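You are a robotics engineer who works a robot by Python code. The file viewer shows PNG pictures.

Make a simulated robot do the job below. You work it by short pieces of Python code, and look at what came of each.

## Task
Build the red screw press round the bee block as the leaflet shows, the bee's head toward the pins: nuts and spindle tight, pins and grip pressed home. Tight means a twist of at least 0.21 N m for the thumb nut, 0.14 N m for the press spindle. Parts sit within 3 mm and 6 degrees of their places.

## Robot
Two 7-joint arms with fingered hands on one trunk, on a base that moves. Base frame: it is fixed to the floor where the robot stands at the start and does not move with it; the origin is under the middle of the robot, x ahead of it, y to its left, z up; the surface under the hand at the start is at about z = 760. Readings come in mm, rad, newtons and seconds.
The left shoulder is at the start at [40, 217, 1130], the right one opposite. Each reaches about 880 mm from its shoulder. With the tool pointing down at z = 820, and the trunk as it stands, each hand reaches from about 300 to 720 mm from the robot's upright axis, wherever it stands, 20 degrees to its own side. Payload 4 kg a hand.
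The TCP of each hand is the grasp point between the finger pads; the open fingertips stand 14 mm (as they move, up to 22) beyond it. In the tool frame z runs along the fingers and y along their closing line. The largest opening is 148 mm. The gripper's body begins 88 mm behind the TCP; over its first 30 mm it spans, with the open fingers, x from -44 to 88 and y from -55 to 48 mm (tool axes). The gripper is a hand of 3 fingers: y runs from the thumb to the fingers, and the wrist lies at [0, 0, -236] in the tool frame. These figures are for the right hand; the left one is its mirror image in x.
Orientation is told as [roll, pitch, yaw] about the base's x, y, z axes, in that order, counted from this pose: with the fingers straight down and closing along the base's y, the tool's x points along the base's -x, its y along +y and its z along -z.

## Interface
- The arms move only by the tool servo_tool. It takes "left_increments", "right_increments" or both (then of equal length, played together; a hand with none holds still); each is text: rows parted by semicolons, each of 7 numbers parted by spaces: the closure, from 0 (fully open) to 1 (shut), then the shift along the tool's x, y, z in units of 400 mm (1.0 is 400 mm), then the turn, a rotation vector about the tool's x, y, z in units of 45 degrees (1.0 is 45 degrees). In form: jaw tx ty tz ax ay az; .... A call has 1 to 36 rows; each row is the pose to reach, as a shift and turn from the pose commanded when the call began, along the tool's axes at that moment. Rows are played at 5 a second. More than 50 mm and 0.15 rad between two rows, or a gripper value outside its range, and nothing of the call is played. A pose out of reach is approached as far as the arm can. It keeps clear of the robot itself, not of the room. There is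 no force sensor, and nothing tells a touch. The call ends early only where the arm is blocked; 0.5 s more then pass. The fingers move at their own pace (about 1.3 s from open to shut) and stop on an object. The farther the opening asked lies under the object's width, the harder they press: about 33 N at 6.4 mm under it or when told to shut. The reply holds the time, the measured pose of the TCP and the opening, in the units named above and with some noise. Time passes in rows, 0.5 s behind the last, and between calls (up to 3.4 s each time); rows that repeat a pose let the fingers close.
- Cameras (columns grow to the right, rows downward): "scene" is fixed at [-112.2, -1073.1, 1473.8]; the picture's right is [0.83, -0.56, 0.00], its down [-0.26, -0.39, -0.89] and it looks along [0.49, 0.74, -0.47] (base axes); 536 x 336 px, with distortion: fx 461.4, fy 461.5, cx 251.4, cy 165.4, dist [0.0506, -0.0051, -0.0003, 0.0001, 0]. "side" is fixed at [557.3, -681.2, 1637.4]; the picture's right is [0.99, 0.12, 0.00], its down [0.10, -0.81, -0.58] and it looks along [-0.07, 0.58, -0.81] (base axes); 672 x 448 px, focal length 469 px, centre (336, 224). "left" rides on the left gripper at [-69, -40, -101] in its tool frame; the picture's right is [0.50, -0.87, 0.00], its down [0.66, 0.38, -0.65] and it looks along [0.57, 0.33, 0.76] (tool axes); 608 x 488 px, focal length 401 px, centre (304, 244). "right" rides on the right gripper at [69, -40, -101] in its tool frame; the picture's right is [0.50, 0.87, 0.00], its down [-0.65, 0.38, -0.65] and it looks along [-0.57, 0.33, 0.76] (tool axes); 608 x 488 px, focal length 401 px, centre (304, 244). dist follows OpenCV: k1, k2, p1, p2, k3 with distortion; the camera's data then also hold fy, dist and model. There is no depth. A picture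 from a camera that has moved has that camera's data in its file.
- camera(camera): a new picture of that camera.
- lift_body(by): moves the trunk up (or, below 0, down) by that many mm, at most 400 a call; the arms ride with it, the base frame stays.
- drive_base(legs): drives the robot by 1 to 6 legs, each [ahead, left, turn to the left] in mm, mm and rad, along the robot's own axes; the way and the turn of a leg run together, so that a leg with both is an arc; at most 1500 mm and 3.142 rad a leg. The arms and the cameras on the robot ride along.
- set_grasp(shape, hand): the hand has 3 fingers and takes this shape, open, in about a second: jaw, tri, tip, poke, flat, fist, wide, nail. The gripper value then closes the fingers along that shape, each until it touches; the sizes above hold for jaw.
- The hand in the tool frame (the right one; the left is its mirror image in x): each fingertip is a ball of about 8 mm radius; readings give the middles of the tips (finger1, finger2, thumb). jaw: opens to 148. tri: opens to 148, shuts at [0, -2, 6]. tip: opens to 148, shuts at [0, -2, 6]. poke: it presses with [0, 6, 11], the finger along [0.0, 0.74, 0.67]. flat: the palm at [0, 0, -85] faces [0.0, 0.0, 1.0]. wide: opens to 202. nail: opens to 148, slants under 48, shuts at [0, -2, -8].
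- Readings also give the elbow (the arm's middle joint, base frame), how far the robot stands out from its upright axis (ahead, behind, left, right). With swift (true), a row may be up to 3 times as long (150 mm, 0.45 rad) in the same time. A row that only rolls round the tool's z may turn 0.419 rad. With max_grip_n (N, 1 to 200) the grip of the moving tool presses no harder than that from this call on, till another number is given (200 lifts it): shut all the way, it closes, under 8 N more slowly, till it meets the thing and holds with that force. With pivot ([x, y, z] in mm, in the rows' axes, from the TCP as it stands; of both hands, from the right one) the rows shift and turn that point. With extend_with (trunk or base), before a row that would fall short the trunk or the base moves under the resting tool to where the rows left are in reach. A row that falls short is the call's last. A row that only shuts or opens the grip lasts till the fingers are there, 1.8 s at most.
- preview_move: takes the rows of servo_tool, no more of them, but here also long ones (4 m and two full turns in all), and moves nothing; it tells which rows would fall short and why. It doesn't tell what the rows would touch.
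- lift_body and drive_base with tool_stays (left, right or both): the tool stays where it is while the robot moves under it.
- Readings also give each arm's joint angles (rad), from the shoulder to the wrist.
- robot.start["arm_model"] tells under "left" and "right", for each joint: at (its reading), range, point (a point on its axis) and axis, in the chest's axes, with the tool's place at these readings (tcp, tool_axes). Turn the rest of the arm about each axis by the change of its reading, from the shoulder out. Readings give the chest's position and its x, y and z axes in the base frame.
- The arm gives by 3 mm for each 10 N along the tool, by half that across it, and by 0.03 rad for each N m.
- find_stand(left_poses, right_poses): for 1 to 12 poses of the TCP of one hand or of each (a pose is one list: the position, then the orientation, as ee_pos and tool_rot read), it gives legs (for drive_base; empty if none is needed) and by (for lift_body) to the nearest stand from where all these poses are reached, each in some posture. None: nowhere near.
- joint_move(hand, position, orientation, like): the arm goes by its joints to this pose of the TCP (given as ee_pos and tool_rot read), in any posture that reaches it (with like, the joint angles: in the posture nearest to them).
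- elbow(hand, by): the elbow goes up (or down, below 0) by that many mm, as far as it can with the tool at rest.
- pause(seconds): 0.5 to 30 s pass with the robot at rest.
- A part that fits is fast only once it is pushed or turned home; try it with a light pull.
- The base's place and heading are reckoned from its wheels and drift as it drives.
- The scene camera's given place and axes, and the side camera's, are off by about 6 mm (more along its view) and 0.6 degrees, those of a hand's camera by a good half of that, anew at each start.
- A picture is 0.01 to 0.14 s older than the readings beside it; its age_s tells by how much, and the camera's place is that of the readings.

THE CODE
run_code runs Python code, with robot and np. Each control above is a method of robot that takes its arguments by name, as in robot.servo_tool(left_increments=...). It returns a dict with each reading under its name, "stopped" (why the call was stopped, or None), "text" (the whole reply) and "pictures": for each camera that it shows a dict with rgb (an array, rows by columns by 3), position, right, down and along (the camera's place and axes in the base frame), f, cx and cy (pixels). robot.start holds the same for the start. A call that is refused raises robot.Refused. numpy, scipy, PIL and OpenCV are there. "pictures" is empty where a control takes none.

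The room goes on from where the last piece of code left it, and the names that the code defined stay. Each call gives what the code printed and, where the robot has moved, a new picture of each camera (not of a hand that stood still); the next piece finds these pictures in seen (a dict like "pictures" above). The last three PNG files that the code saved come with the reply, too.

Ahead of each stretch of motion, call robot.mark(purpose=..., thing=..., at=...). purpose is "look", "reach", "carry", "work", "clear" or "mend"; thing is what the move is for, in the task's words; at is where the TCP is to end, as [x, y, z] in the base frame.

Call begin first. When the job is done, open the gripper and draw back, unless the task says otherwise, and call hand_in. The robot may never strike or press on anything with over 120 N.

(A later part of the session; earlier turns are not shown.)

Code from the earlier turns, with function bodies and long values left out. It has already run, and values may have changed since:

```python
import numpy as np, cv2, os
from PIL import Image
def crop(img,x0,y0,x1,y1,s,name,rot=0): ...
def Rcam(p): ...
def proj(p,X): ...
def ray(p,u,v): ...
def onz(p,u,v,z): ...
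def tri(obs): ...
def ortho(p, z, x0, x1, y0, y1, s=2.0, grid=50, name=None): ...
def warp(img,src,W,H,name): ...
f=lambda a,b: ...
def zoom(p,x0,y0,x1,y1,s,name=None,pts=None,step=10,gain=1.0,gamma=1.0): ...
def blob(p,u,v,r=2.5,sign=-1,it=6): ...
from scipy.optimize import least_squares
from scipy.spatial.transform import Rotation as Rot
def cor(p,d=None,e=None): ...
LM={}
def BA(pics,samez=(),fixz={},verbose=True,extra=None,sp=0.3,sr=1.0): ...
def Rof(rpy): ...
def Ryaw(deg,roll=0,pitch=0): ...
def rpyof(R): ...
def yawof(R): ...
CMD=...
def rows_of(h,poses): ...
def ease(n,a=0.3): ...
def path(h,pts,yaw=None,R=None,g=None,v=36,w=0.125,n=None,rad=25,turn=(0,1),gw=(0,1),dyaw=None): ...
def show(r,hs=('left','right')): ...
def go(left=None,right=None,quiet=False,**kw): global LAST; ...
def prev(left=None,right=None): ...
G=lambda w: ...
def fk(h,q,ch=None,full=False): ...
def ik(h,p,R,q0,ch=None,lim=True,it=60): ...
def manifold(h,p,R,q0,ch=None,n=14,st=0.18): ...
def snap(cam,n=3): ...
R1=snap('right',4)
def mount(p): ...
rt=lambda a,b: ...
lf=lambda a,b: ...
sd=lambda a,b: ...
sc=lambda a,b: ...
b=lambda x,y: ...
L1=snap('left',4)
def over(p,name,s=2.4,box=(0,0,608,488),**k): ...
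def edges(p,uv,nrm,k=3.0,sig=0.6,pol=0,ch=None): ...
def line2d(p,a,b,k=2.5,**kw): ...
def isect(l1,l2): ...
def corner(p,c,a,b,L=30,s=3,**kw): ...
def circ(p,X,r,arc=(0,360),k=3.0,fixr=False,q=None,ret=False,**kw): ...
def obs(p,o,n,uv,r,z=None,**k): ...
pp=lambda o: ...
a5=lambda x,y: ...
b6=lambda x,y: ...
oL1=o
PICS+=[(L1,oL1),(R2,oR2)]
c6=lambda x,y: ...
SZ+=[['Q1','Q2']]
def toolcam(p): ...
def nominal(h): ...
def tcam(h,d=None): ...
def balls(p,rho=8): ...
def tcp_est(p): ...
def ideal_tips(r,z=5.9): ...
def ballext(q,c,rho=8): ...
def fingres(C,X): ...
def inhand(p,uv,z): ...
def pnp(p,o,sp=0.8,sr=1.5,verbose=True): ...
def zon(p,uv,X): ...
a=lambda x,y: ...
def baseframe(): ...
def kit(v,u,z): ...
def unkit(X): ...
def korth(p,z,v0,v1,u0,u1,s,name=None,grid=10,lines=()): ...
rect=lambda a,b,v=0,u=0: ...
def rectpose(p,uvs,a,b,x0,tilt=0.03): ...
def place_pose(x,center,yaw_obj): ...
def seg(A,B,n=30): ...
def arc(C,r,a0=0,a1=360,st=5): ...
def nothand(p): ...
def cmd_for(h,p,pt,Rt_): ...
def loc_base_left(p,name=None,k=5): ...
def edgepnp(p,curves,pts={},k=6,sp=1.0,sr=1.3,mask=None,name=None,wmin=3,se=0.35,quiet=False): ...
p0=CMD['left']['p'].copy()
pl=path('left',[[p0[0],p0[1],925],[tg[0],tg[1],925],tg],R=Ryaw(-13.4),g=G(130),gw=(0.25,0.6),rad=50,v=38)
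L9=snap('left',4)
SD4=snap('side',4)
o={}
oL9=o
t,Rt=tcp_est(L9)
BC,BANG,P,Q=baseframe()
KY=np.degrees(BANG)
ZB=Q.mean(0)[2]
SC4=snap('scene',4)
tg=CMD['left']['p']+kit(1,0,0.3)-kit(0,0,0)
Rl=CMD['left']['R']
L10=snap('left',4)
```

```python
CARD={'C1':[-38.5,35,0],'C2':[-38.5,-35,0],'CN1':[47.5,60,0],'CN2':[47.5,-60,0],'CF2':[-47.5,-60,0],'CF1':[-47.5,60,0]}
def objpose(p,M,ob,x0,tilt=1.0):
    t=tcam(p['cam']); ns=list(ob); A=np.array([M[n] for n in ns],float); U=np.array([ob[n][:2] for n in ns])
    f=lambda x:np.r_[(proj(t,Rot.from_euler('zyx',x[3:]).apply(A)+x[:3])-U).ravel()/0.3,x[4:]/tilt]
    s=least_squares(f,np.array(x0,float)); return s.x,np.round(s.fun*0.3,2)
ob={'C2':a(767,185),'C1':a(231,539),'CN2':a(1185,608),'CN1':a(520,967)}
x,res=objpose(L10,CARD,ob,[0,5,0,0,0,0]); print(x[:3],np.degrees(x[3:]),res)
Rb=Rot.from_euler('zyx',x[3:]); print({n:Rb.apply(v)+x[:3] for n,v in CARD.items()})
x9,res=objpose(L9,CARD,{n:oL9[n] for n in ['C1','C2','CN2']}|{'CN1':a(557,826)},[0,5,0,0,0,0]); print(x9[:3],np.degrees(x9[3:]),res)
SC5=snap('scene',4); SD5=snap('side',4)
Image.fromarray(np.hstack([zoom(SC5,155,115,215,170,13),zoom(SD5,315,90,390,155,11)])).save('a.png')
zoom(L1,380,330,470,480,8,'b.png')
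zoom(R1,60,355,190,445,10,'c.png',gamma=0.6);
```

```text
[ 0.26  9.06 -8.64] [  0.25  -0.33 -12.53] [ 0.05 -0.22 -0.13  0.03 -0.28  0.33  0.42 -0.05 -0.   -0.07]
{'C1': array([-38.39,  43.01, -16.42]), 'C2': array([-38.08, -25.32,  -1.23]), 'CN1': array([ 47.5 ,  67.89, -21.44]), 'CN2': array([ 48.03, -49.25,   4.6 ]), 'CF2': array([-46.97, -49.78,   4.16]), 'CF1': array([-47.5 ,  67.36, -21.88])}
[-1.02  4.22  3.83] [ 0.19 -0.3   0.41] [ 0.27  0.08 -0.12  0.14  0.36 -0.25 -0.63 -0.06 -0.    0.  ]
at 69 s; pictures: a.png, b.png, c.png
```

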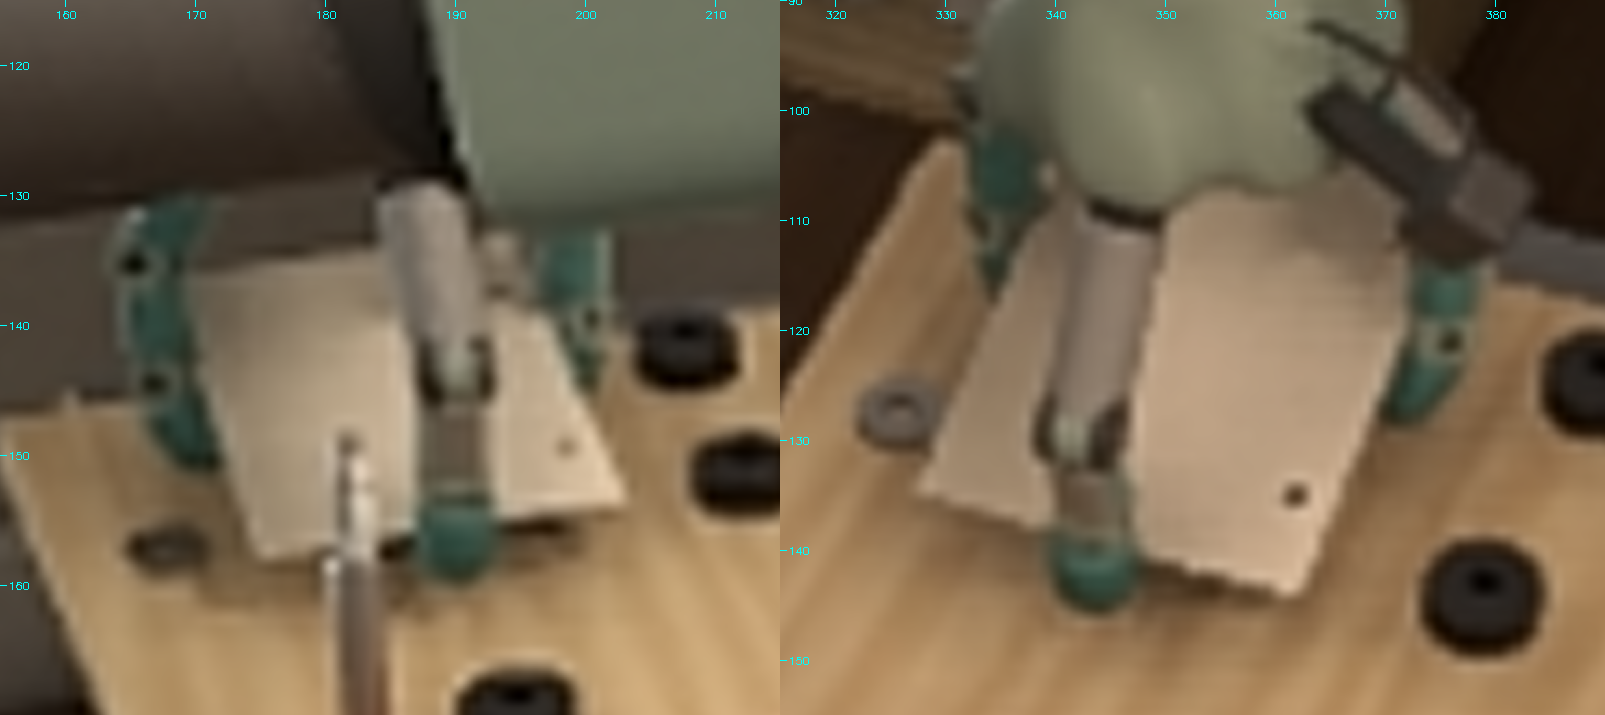

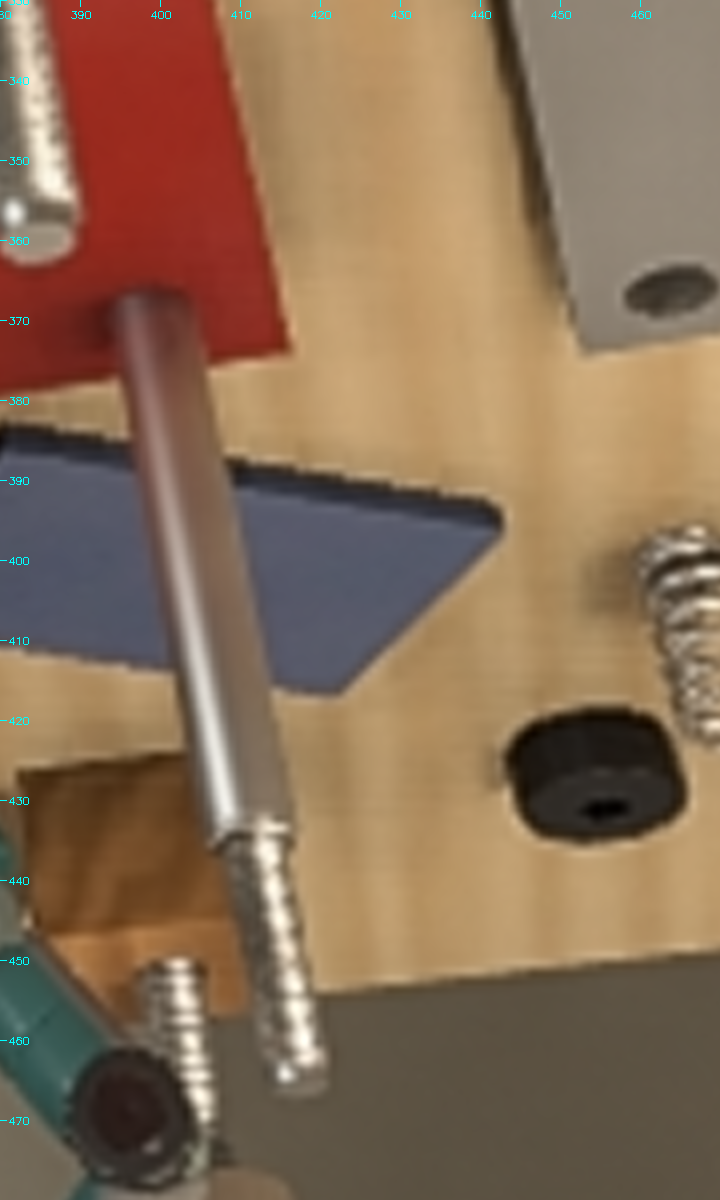

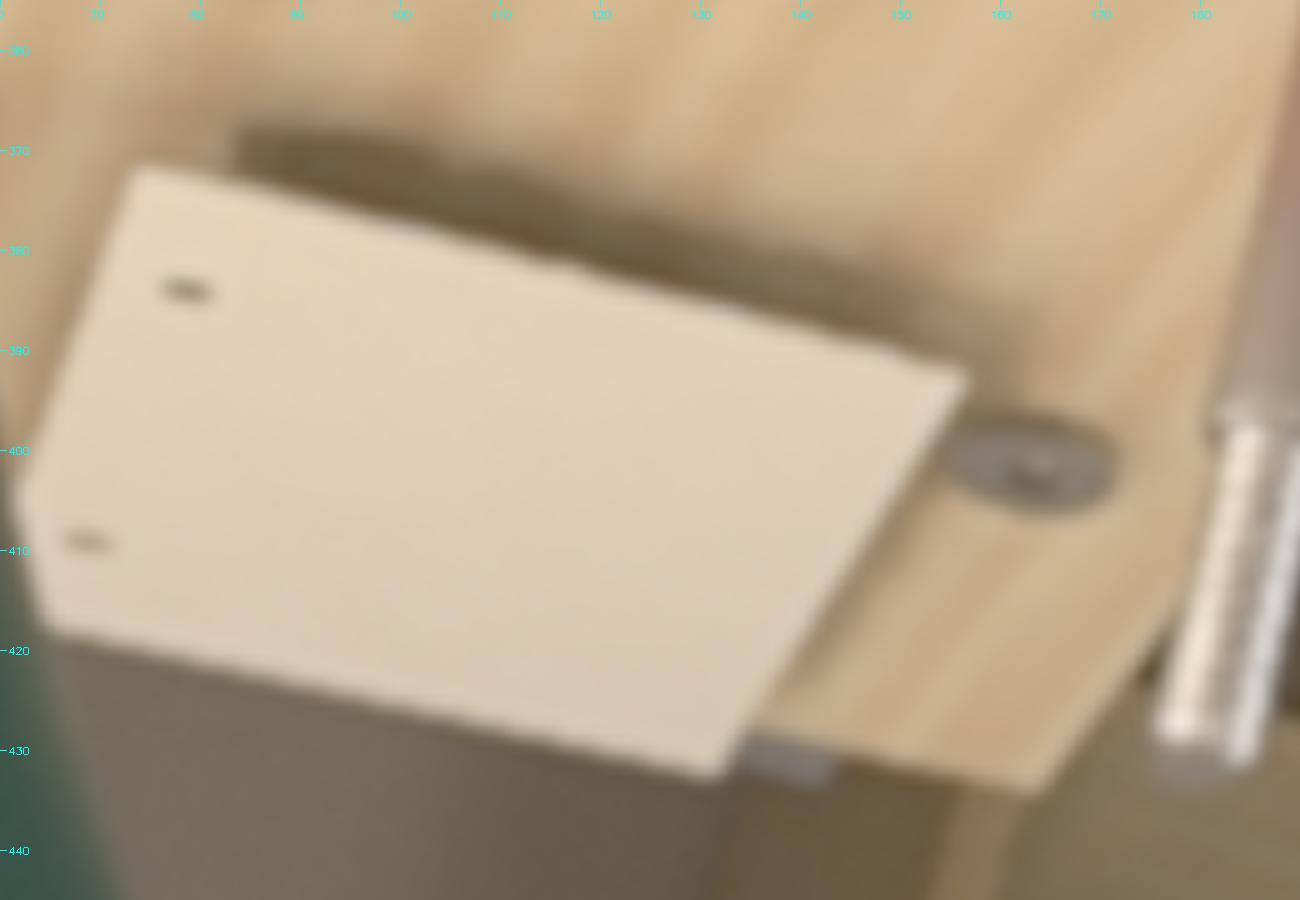

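```python
robot.mark(purpose='mend',thing='card',at=tg.tolist())
r=go(left=[(tg,Rl,G(w)) for w in (102,114,128)])
L11=snap('left',4); zoom(L11,0,0,608,488,2.4,'b.png',balls(L11),step=20);
```

```text
left pos [484.5 226.4 788.3] err [-0.87 -0.76  1.1 ] yaw -13.5 rot err mrad [ 3.89 -0.93 -2.13] width 125.6 tips [[-61.8, 35.7, 5.8], [62.3, 35.7, 5.6], [0.2, -73.1, 5.2]] q [1.553, 0.745, -1.883, 1.805, -2.103, 1.496, -1.162]
at 72 s; pictures: scene, left, side, b.png
```

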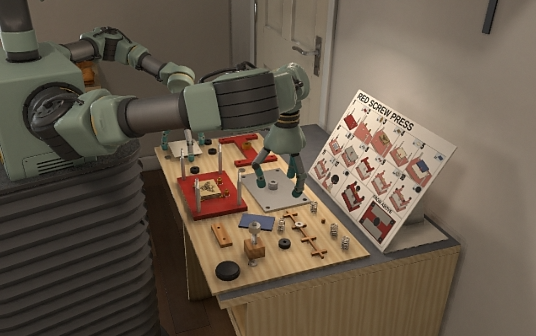

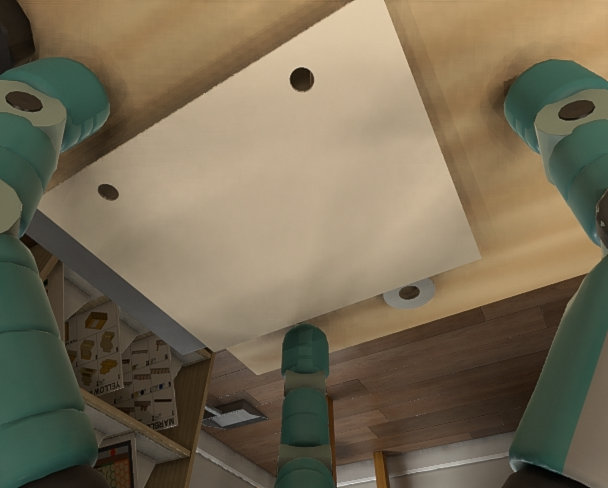

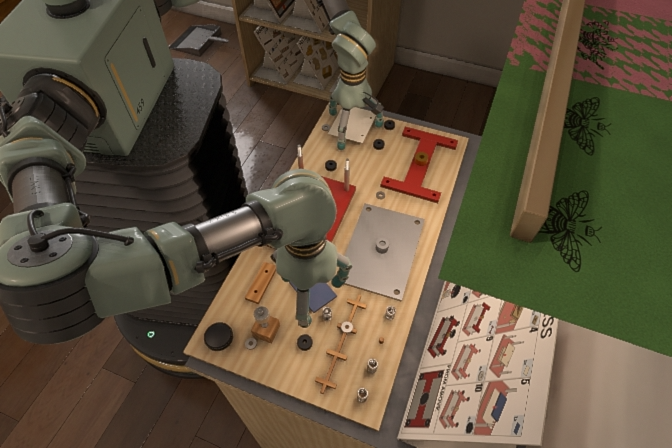

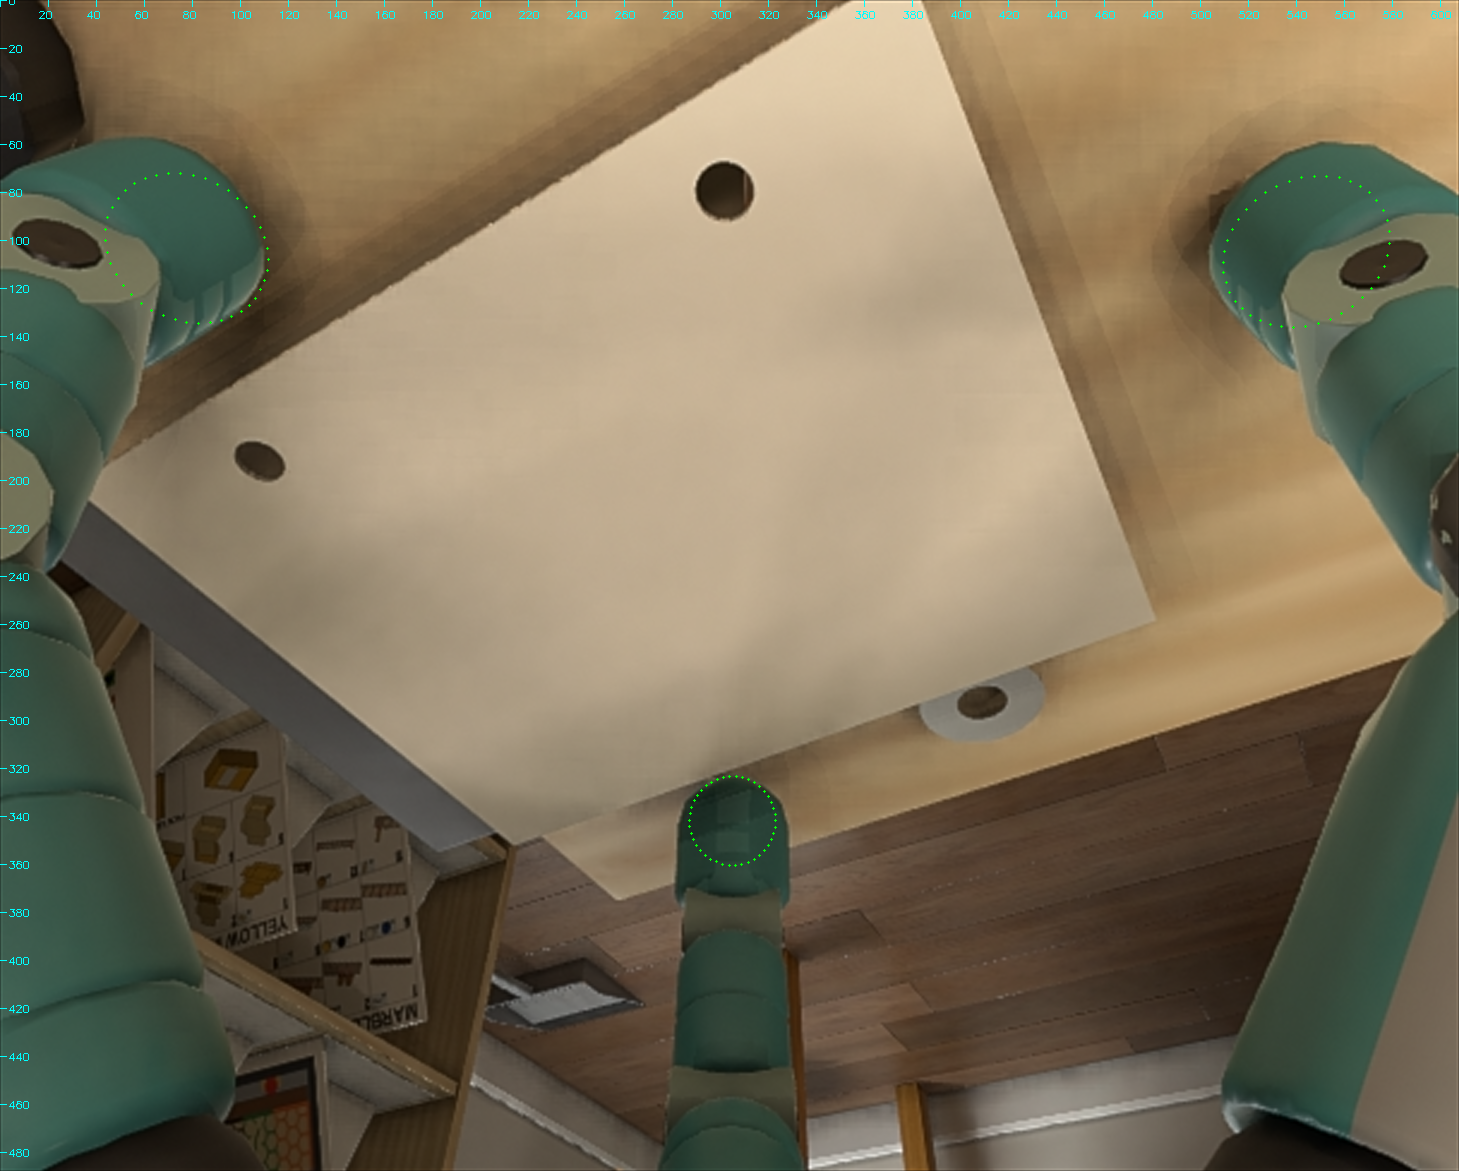

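```python
def cardobs(p,g):
    t=tcam(p['cam']); ob={}
    for n,uv in g.items():
        if n in('C1','C2'):
            q=cor(p); ob[n]=circ(p,onz(q,*uv,tcp_est(p)[0][2]-4),3.1)[2]
        else: ob[n]=uv
    return ob
ob=cardobs(L11,{'C2':a(724,190),'C1':a(260,460),'CN2':a(1156,620),'CN1':a(512,847)})
x,res=objpose(L11,CARD,ob,[0,5,0,0,0,0]); print(x[:3],np.degrees(x[3:]),res)
d=Rl@(x[:3]-[0,4.0,5.0]); tg=CMD['left']['p']+d; print(d)
Rl=Rl@Rot.from_euler('z',x[3]).as_matrix()
robot.mark(purpose='mend',thing='card',at=tg.tolist())
r=go(left=[(tg-d*0.4,Rl,G(126)),(tg,Rl,G(122)),(tg,Rl,G(118)),(tg,Rl,G(114)),(tg,Rl,G(110))],max_grip_n=4)
L12=snap('left',4); zoom(L12,0,0,608,488,2.4,'b.png',balls(L12),step=20);
```

```text
[ 0.48 14.89  4.43] [ 0.27  0.05 -0.15] [ 0.18 -0.09 -0.39 -0.19 -0.44  0.25  0.8   0.12  0.   -0.  ]
[ 2.06 10.7   0.57]
left pos [485.4 236.6 787.8] err [-2.03 -1.26  0.03] yaw -13.5 rot err mrad [ 3.89 -0.94  2.55] width 105.9 tips [[-51.9, 30.0, 6.1], [51.8, 29.5, 6.4], [-0.6, -62.5, 6.4]] q [1.555, 0.766, -1.887, 1.794, -2.096, 1.491, -1.194]
at 74 s; pictures: scene, left, side, b.png
```

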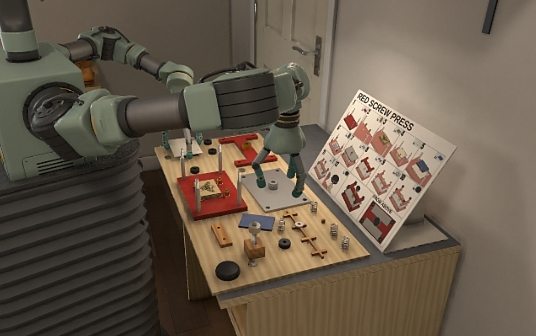

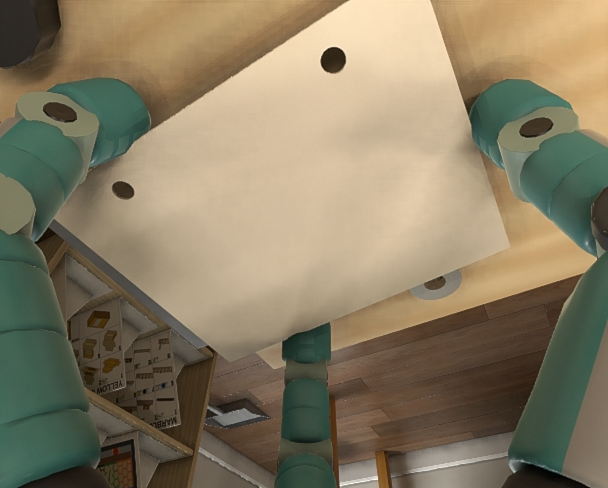

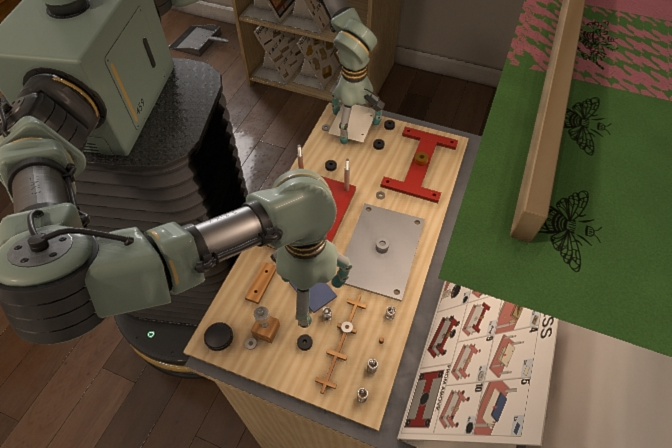

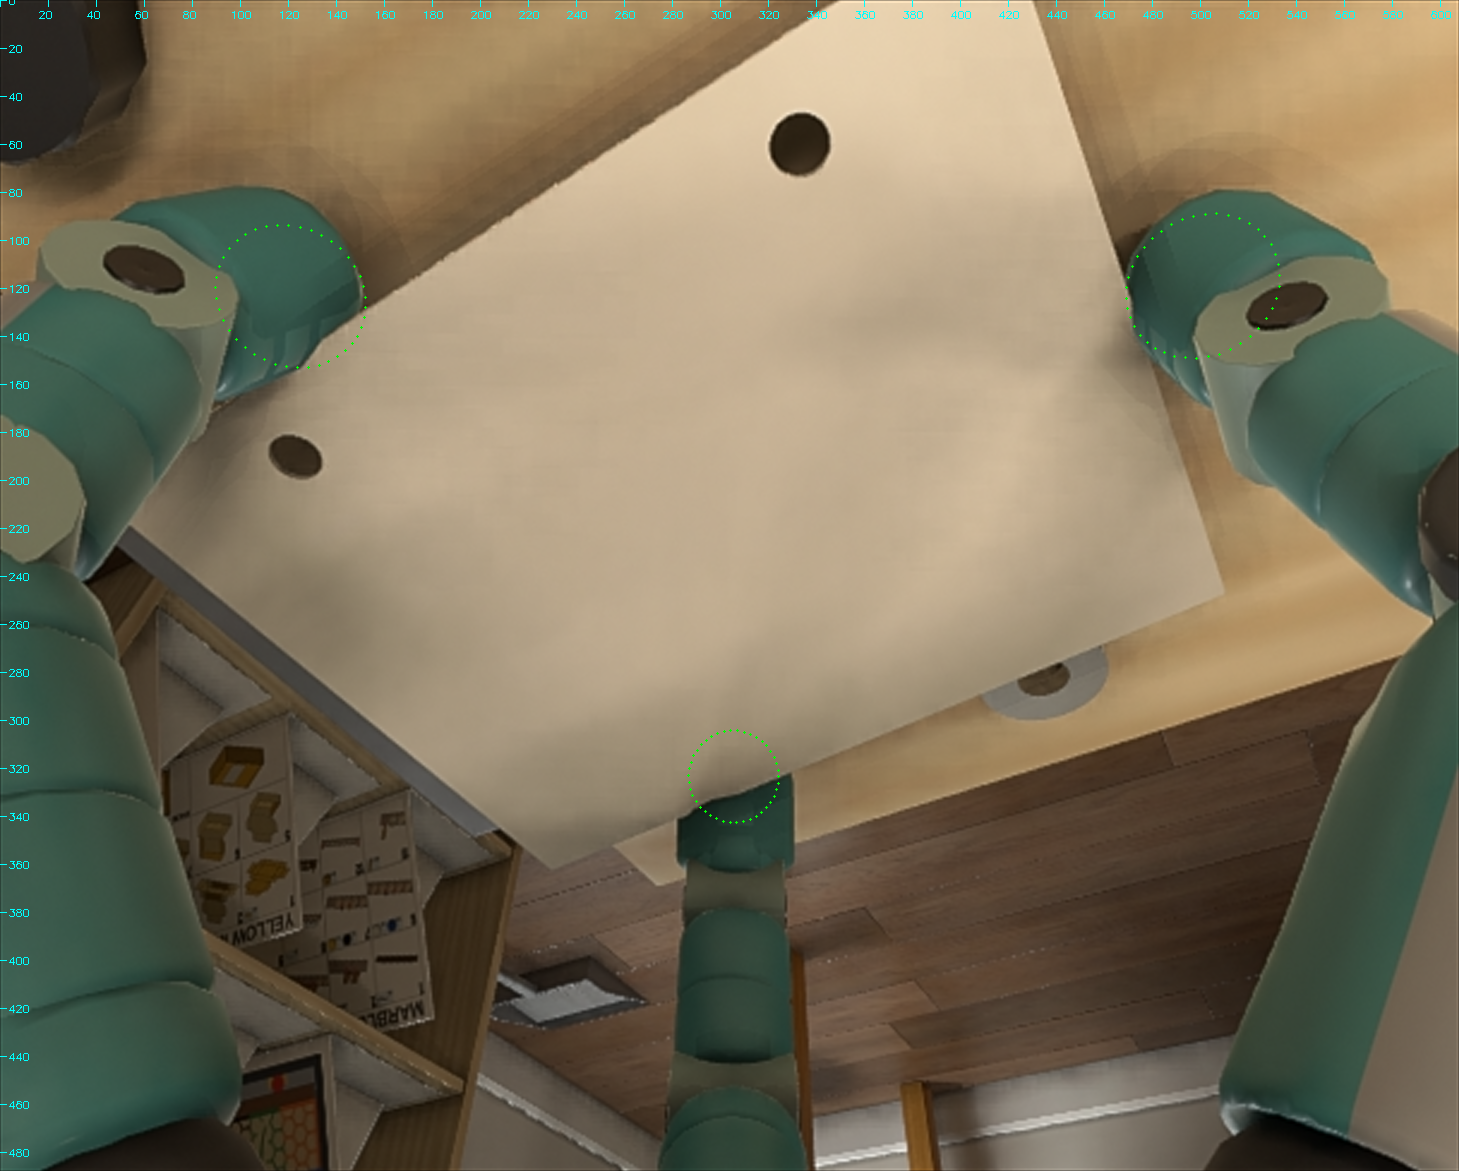

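```python
ob=cardobs(L12,{'C2':a(800,144),'C1':a(296,456),'CN2':a(1225,594),'CN1':a(553,869)})
x,res=objpose(L12,CARD,ob,[0,5,0,0,0,0]); print(x[:3],np.degrees(x[3:]),res)
Rb=Rot.from_euler('zyx',x[3:]); print({n:Rb.apply(v)+x[:3] for n,v in (CARD|{'f1':[-47.5,26,0],'f2':[47.5,26,0],'th':[0,-60,0]}).items()})
t=tcam('left')
for nm,uv in [('L12 distal f1',a(144,269)),('L10 distal f1',a(213,292)),('L11',a(58,243))]:
    d=ray(t,*uv); n=np.array([-0.5,-0.866,0]); X=t['position']+d*(11-t['position']@n)/(d@n); print(nm,X@[-.866,.5,0],X[2])
```

```text
[0.16 5.18 0.47] [-0.34  0.3  -3.63] [ 0.02  0.2  -0.13 -0.2   0.05 -0.11  0.1   0.08  0.   -0.02]
{'C1': array([-38.13,  40.35,  -1.55]), 'C2': array([-38.55, -29.51,   2.88]), 'CN1': array([48.02, 64.76, -3.56]), 'CN2': array([ 47.3 , -55.  ,   4.04]), 'CF2': array([-47.7 , -54.4 ,   4.51]), 'CF1': array([-46.98,  65.35,  -3.09]), 'f1': array([-47.18,  31.42,  -0.94]), 'f2': array([47.81, 30.83, -1.4 ]), 'th': array([ -0.2 , -54.7 ,   4.28])}
L12 distal f1 67.70837350692759 -17.556782640912175
L10 distal f1 62.29290377450293 -16.24717304735134
L11 73.82710850359192 -19.442820862208862
at 74 s; pictures: none, as the robot has not moved
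```

```python
p0=CMD['left']['p'].copy(); gC=CMD['left']['g']
robot.mark(purpose='carry',thing='card',at=(p0+[0,0,30]).tolist())
r=go(left=[(p0+[0,0,z],Rl,gC) for z in (2,7,15,24,30)])
L13=snap('left',4)
ob=cardobs(L13,{'C2':a(800,144),'C1':a(296,456)}); ob['CN2']=corner(L13,a(1225,594),a(1033,0),a(800,770),L=60,k=5); ob['CN1']=corner(L13,a(553,869),a(680,818),a(130,525),L=45,k=5)
x,res=objpose(L13,CARD,ob,[0,5,0,0,0,0]); print(x[:3],np.degrees(x[3:]),res)
zoom(L13,0,0,608,488,2.4,'b.png',ob,step=20);
```

```text
left pos [485.4 237.1 820.2] err [-2.03 -0.76  2.43] yaw -13.4 rot err mrad [ 3.89 -0.94  4.55] width 109.9 tips [[-54.2, 31.4, 6.3], [54.3, 31.8, 5.7], [-0.4, -63.7, 6.1]] q [1.62, 0.778, -1.878, 1.819, -2.065, 1.545, -1.218]
[-0.21  5.06  1.03] [-0.26  0.52 -2.92] [ 0.88  0.09 -2.59 -1.8  -2.21  1.37  5.01  0.75  0.   -0.02]
at 75 s; pictures: scene, left, side, b.png
```

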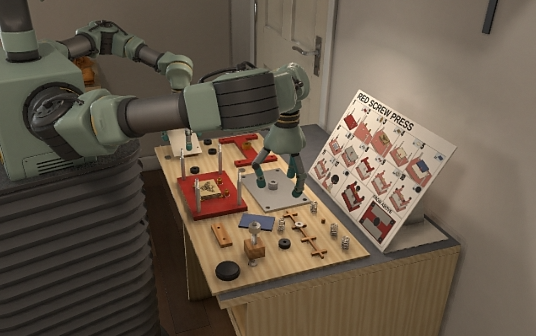

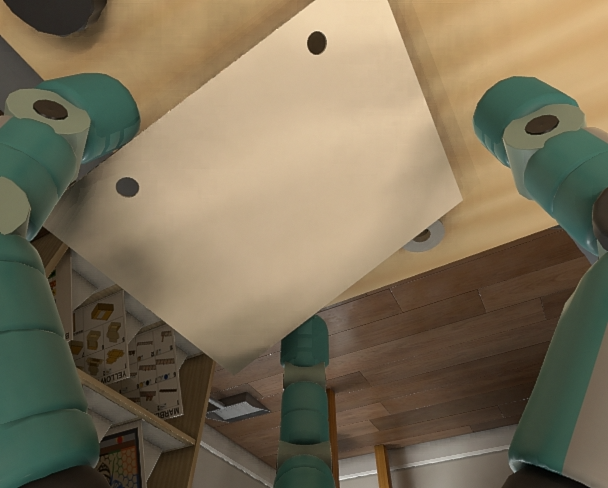

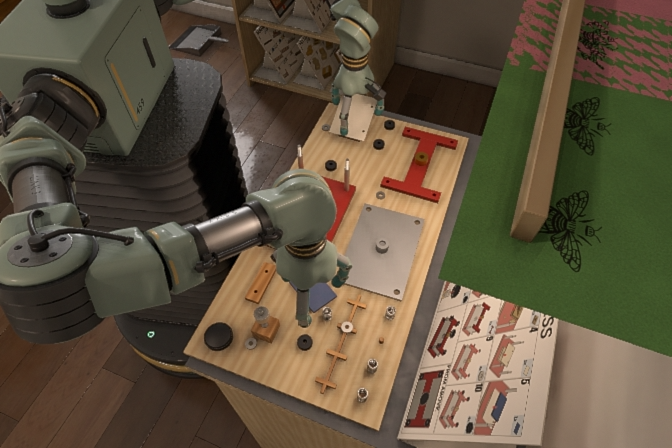

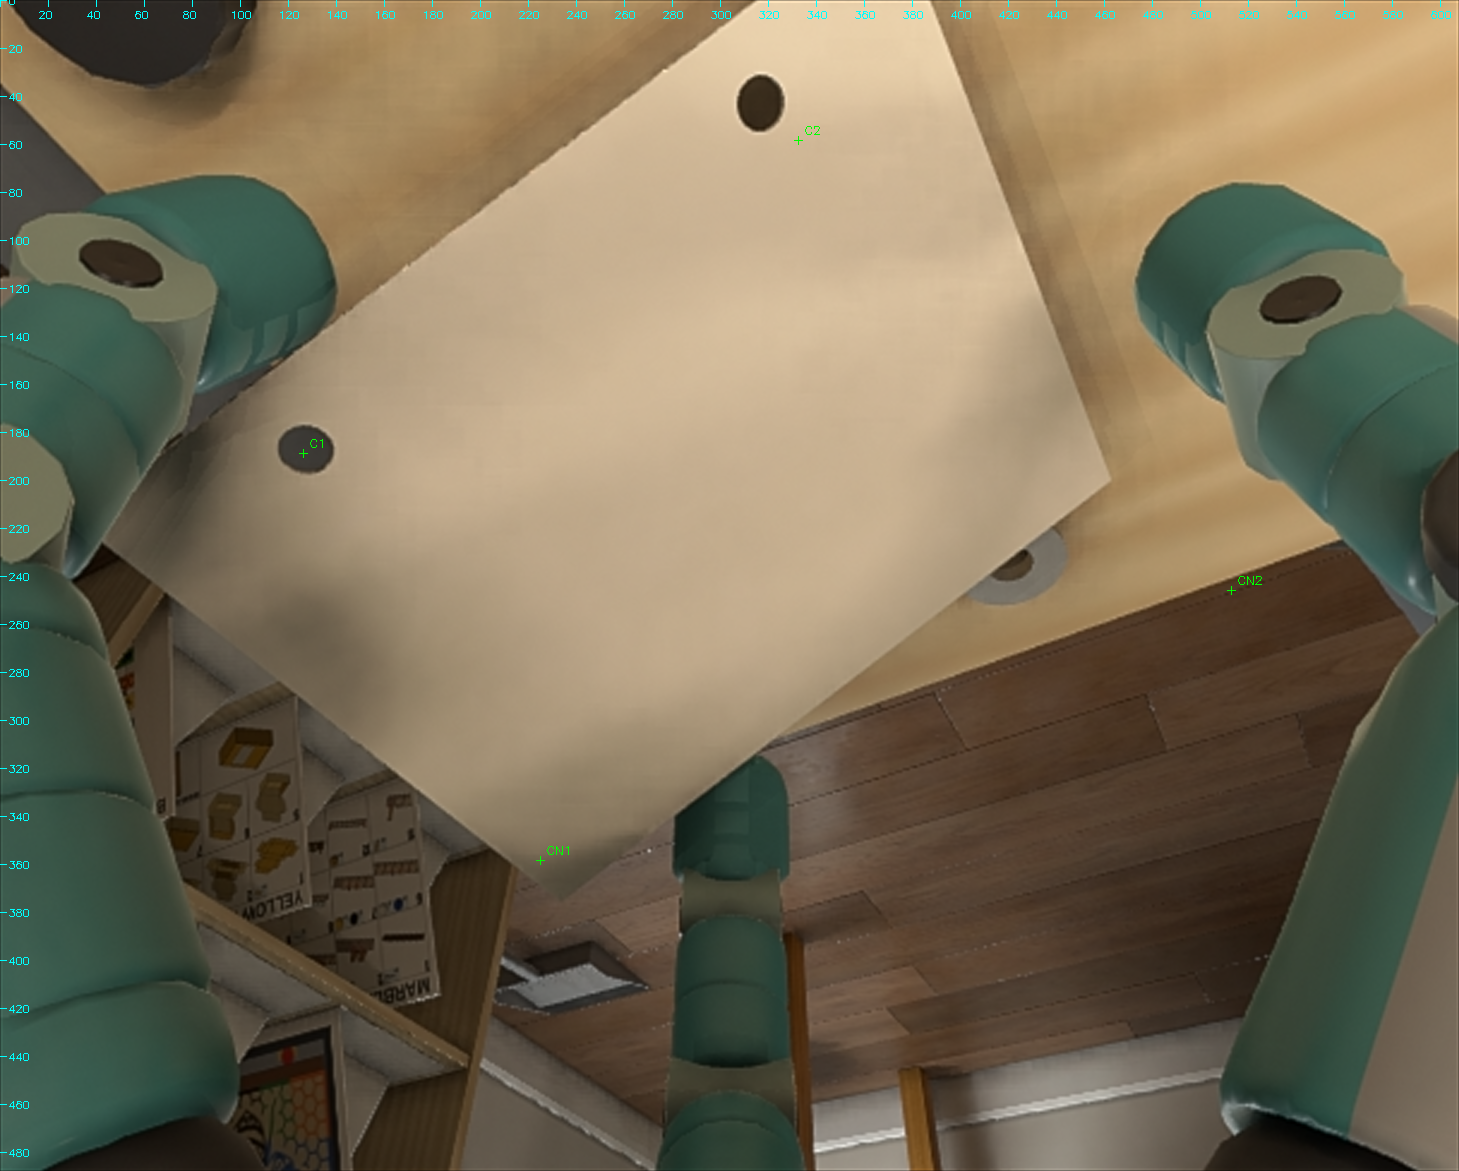

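```python
ob={'C2':a(761,103),'C1':a(306,449),'CN2':a(1112,479),'CN1':a(562,899)}
x,res=objpose(L13,CARD,ob,[0,5,0,0,0,0]); print(x[:3],np.degrees(x[3:]),res)
Rb=Rot.from_euler('zyx',x[3:]); print({n:Rb.apply(v)+x[:3] for n,v in {'f1':[-47.5,26,0],'f2':[47.5,26,0],'th':[0,-60,0]}.items()})
tg=p0+[0,0,-1.5]
robot.mark(purpose='mend',thing='card',at=tg.tolist())
r=go(left=[(tg+[0,0,z],Rl,gC) for z in (27,19,11,5,1.5,0)])
L14=snap('left',4); zoom(L14,0,0,608,488,2.4,'b.png',balls(L14),step=20);
```

```text
[ 0.18  6.56 13.19] [ -0.23  -0.44 -23.66] [-0.06 -0.28  0.03  0.1  -0.15  0.35  0.19 -0.09 -0.   -0.12]
{'f1': array([-47.21,  30.41,   2.35]), 'f2': array([47.78, 30.35,  3.16]), 'th': array([ -0.06, -48.39,  37.27])}
left pos [485.9 236.9 786.7] err [-1.53 -0.96  0.43] yaw -13.5 rot err mrad [ 3.89 -0.94  2.55] width 109.9 tips [[-54.2, 31.4, 6.3], [54.3, 31.8, 5.7], [-0.4, -63.7, 6.1]] q [1.553, 0.766, -1.885, 1.791, -2.098, 1.491, -1.194]
at 77 s; pictures: scene, left, side, b.png
```

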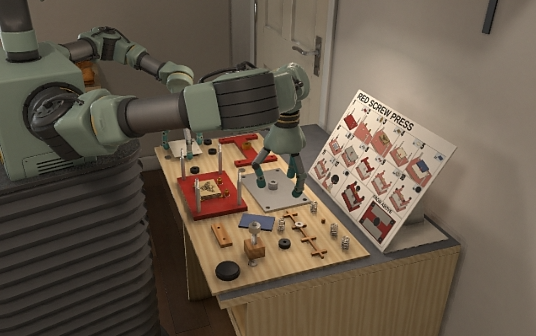

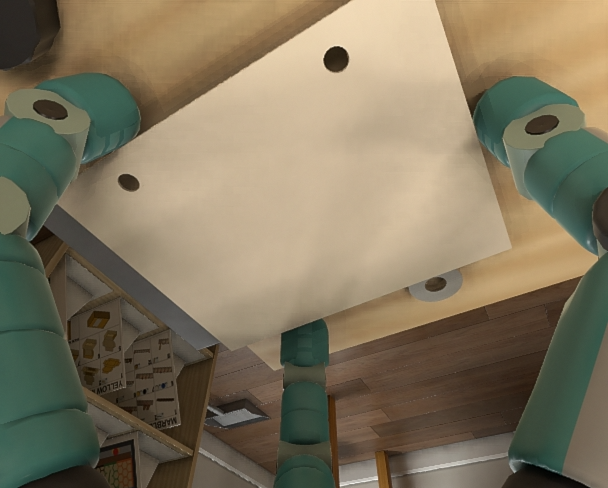

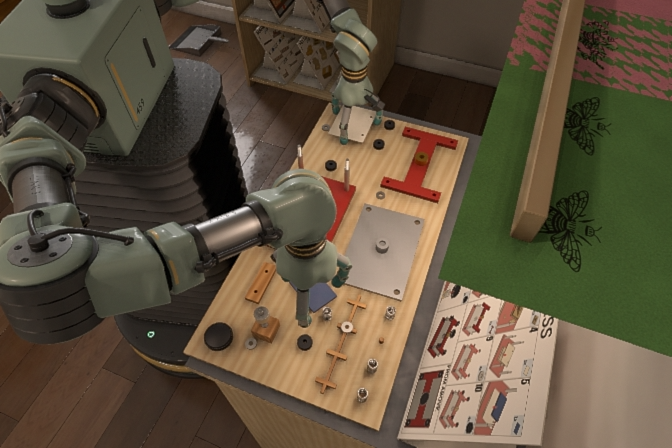

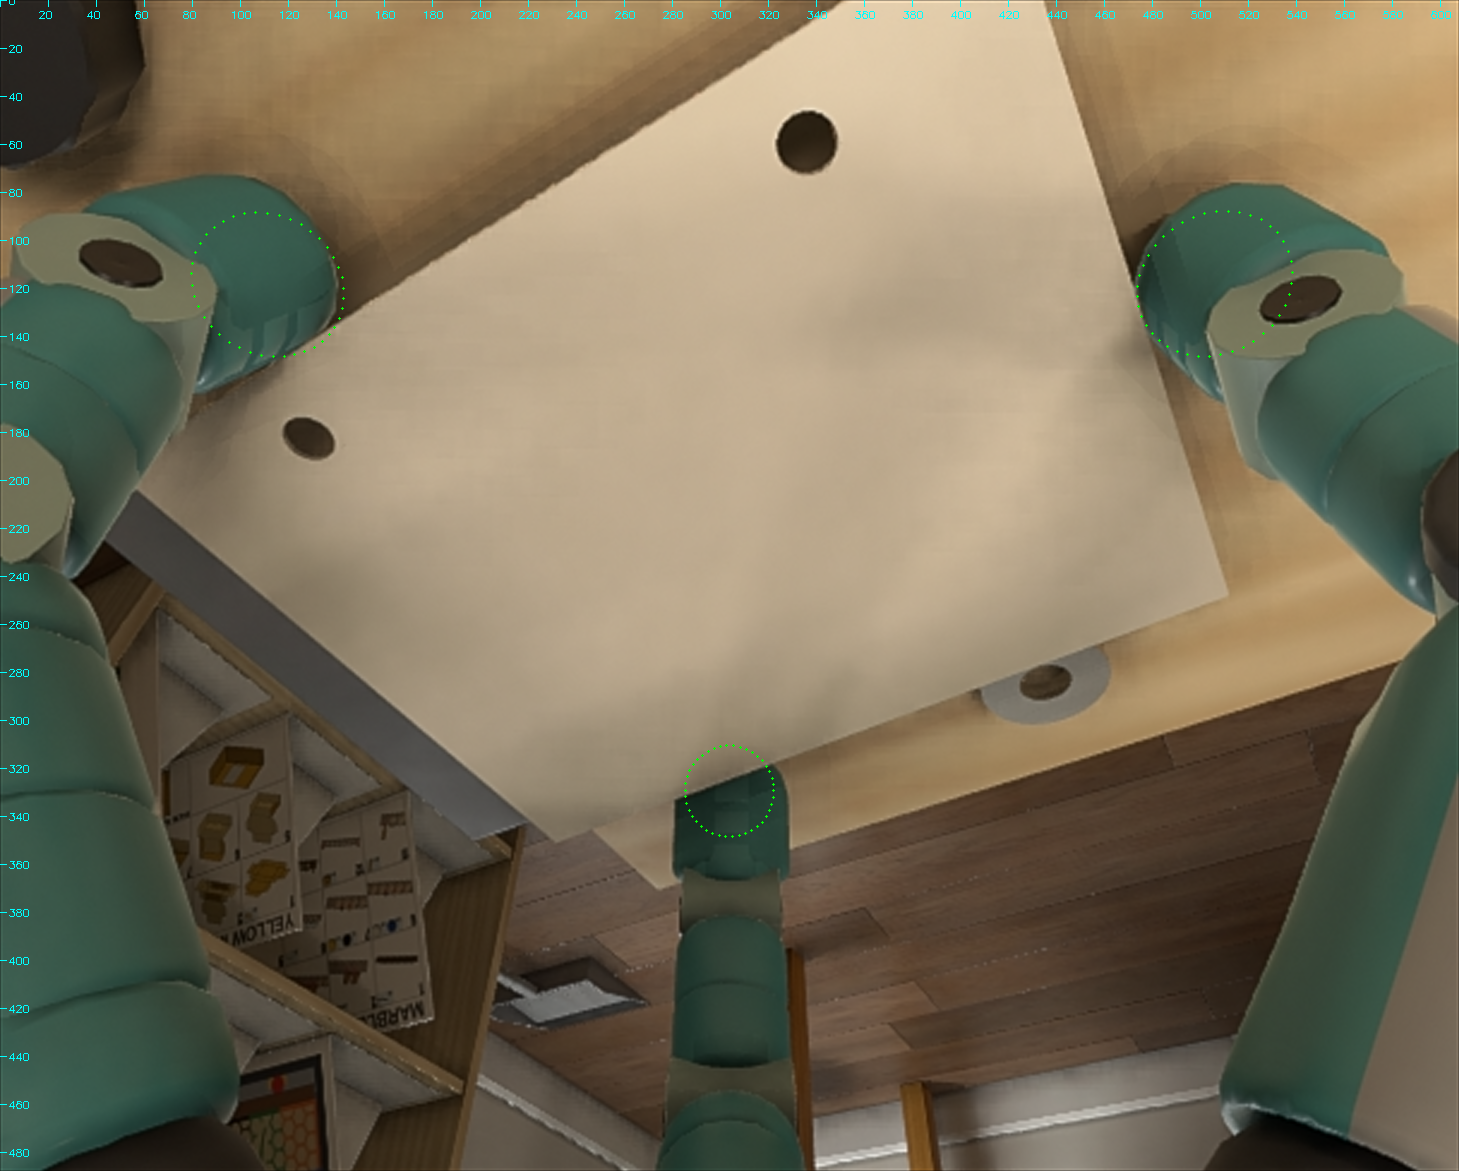

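```python
robot.mark(purpose='reach',thing='card',at=tg.tolist())
r=go(left=[(tg,Rl,1.0)],max_grip_n=4)
L15=snap('left',4); zoom(L15,0,0,608,488,2.4,'b.png',balls(L15),step=20);
```

```text
left pos [485.9 237.  786.6] err [-1.53 -0.86  0.33] yaw -13.4 rot err mrad [ 3.89 -0.94  4.55] width 93.7 tips [[-46.3, 25.5, 6.5], [46.2, 26.5, 6.3], [-0.2, -54.7, 6.1]] q [1.553, 0.766, -1.885, 1.791, -2.098, 1.491, -1.194]
at 78 s; pictures: scene, left, side, b.png
```

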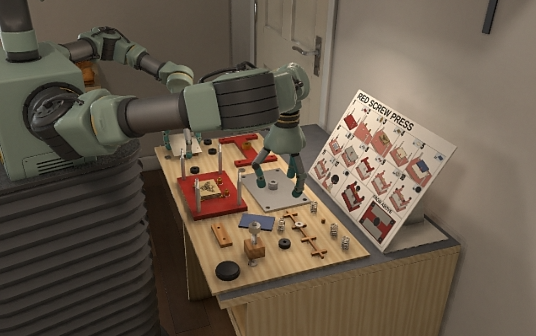

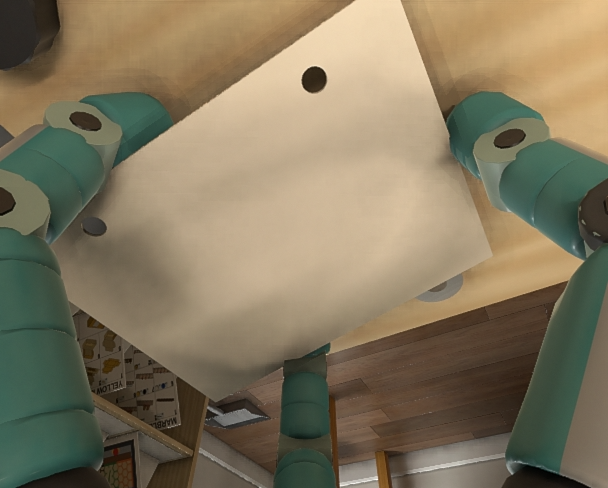

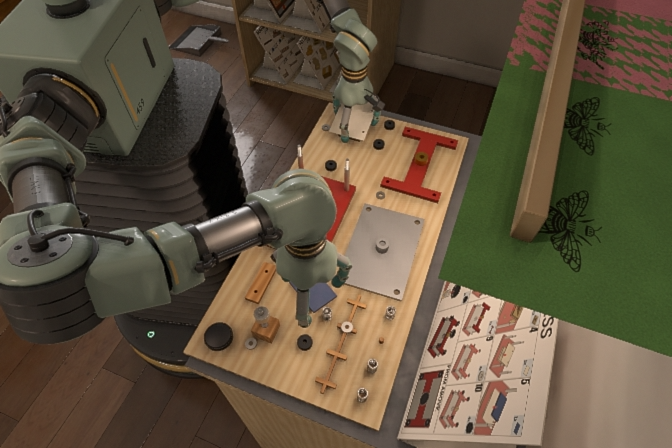

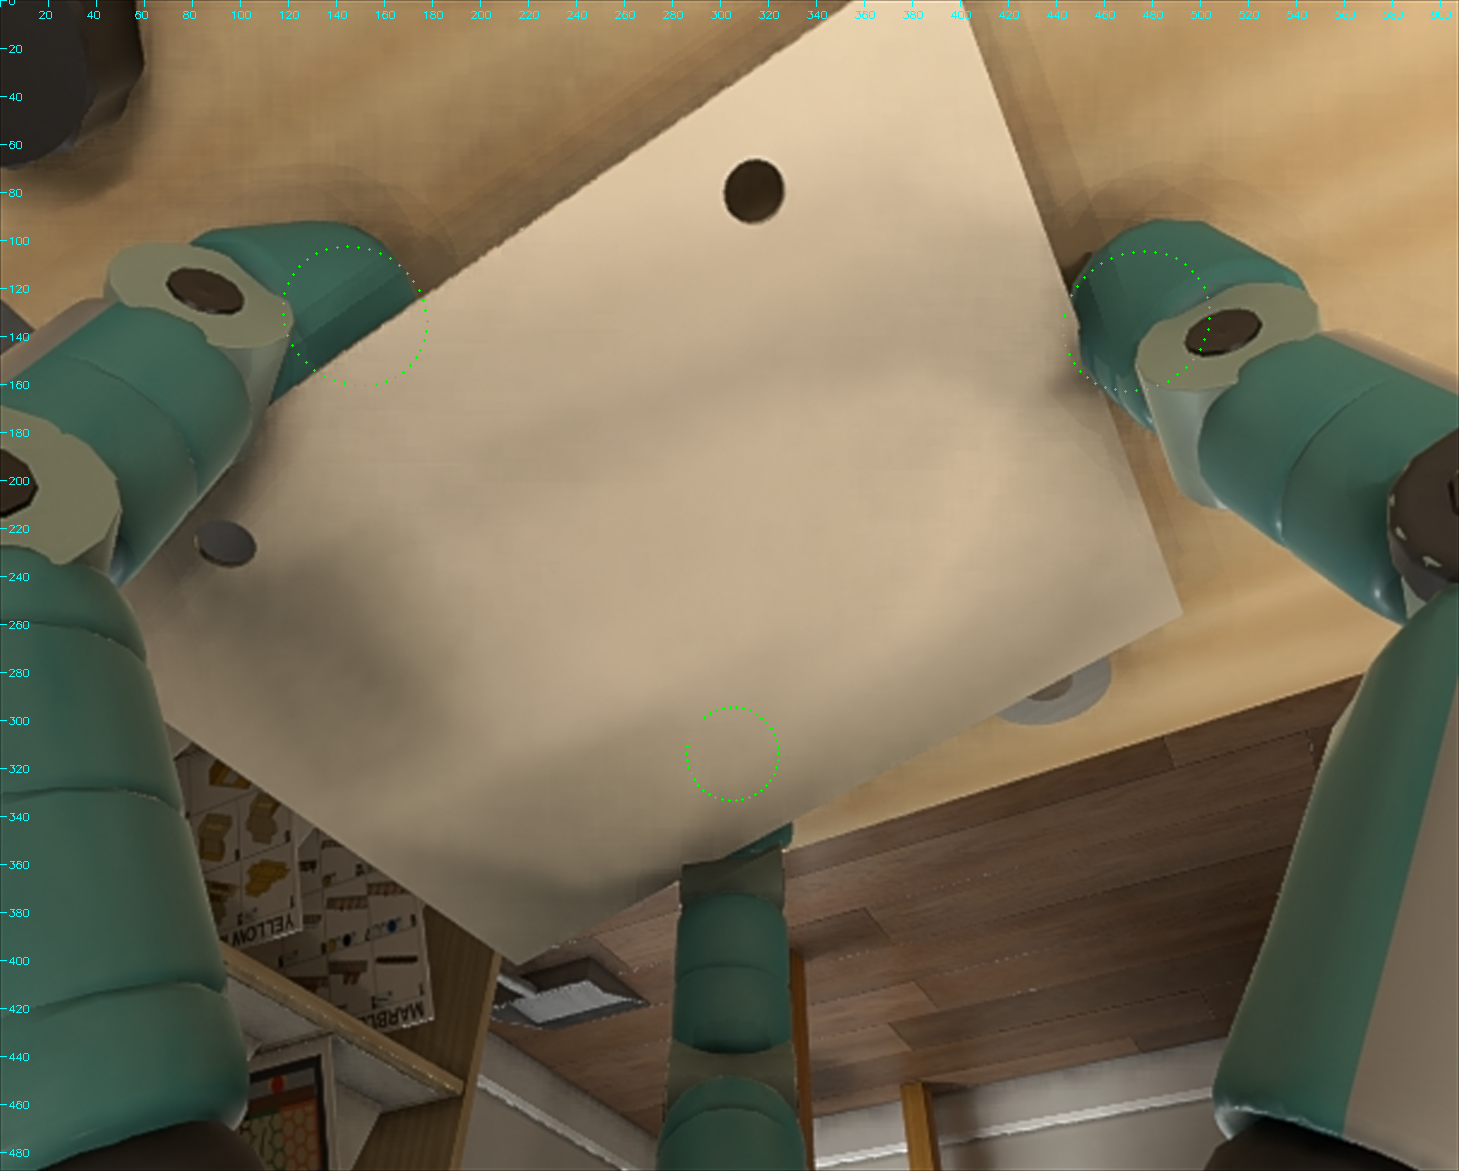

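```python
def cardpose(p,x0):
    t=tcam(p['cam']); Rb=Rot.from_euler('zyx',x0[3:]); x=np.array(x0,float)
    cur=[seg([-47.5,-45,0],[-47.5,10,0]),seg([-45,-60,0],[-20,-60,0]),seg([15,-60,0],[45,-60,0]),seg([47.5,-57,0],[47.5,-40,0]),seg([47.5,-5,0],[47.5,15,0]),seg([47.5,42,0],[47.5,57,0]),seg([44,60,0],[10,60,0]),arc(CARD['C1'],3.1,st=12),arc(CARD['C2'],3.1,st=12)]
    X=np.vstack([c[0] for c in cur]);T=np.vstack([c[1] for c in cur]); W=lambda x,X:proj(t,Rot.from_euler('zyx',x[3:]).apply(X)+x[:3])
    for k in (6,4,2.5,1.5):
        uv=W(x,X); d=W(x,X+0.01*T)-uv; d/=np.linalg.norm(d,axis=1)[:,None]; N=np.c_[d[:,1],-d[:,0]]; E,w=edges(p,uv,N,k); m=w>2
        s=least_squares(lambda x:((W(x,X[m])-E[m])*N[m]).sum(1),x,loss='cauchy',f_scale=0.4 if k<4 else 1.0); x=s.x
    Rb=Rot.from_euler('zyx',x[3:]); print('card',x[:3],np.degrees(x[3:]),'med',np.median(np.abs(s.fun)).round(2),{n:Rb.apply(v)+x[:3] for n,v in {'C1':CARD['C1'],'C2':CARD['C2'],'f1':[-47.5,18,0],'th':[0,-60,0]}.items()})
    return x
ob={'C2':a(754,191),'C1':a(226,543),'CN2':a(1183,613),'CN1':a(520,965)}
x,res=objpose(L15,CARD,ob,[0,5,0,0,0,0]); xc=cardpose(L15,x)
robot.mark(purpose='carry',thing='card',at=(tg+[0,0,15]).tolist())
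r=go(left=[(tg+[0,0,z],Rl,1.0) for z in (2,6,11,15)])
L16=snap('left',4); xc=cardpose(L16,xc)
```

```text
card [-0.13 10.18 -8.97] [ -0.21   0.23 -11.53] med 0.13 {'C1': array([-38.5 ,  44.64, -15.85]), 'C2': array([-38.75, -23.95,  -1.86]), 'f1': array([-47.56,  28.02, -12.42]), 'th': array([ -0.34, -48.61,   3.02])}
left pos [485.9 238.3 802.3] err [-1.53  0.44  1.03] yaw -13.5 rot err mrad [ 3.89 -0.94  2.55] width 90.1 tips [[-44.9, 26.0, 6.1], [44.5, 26.4, 5.4], [0.4, -54.2, 5.5]] q [1.583, 0.773, -1.881, 1.805, -2.084, 1.515, -1.204]
card [-0.08 10.82 -9.35] [ -0.2    0.29 -11.84] med 0.13 {'C1': array([-38.46,  45.24, -16.38]), 'C2': array([-38.7 , -23.27,  -2.01]), 'f1': array([-47.52,  28.64, -12.85]), 'th': array([ -0.29, -47.9 ,   2.96])}
at 79 s; pictures: scene, left, side
```

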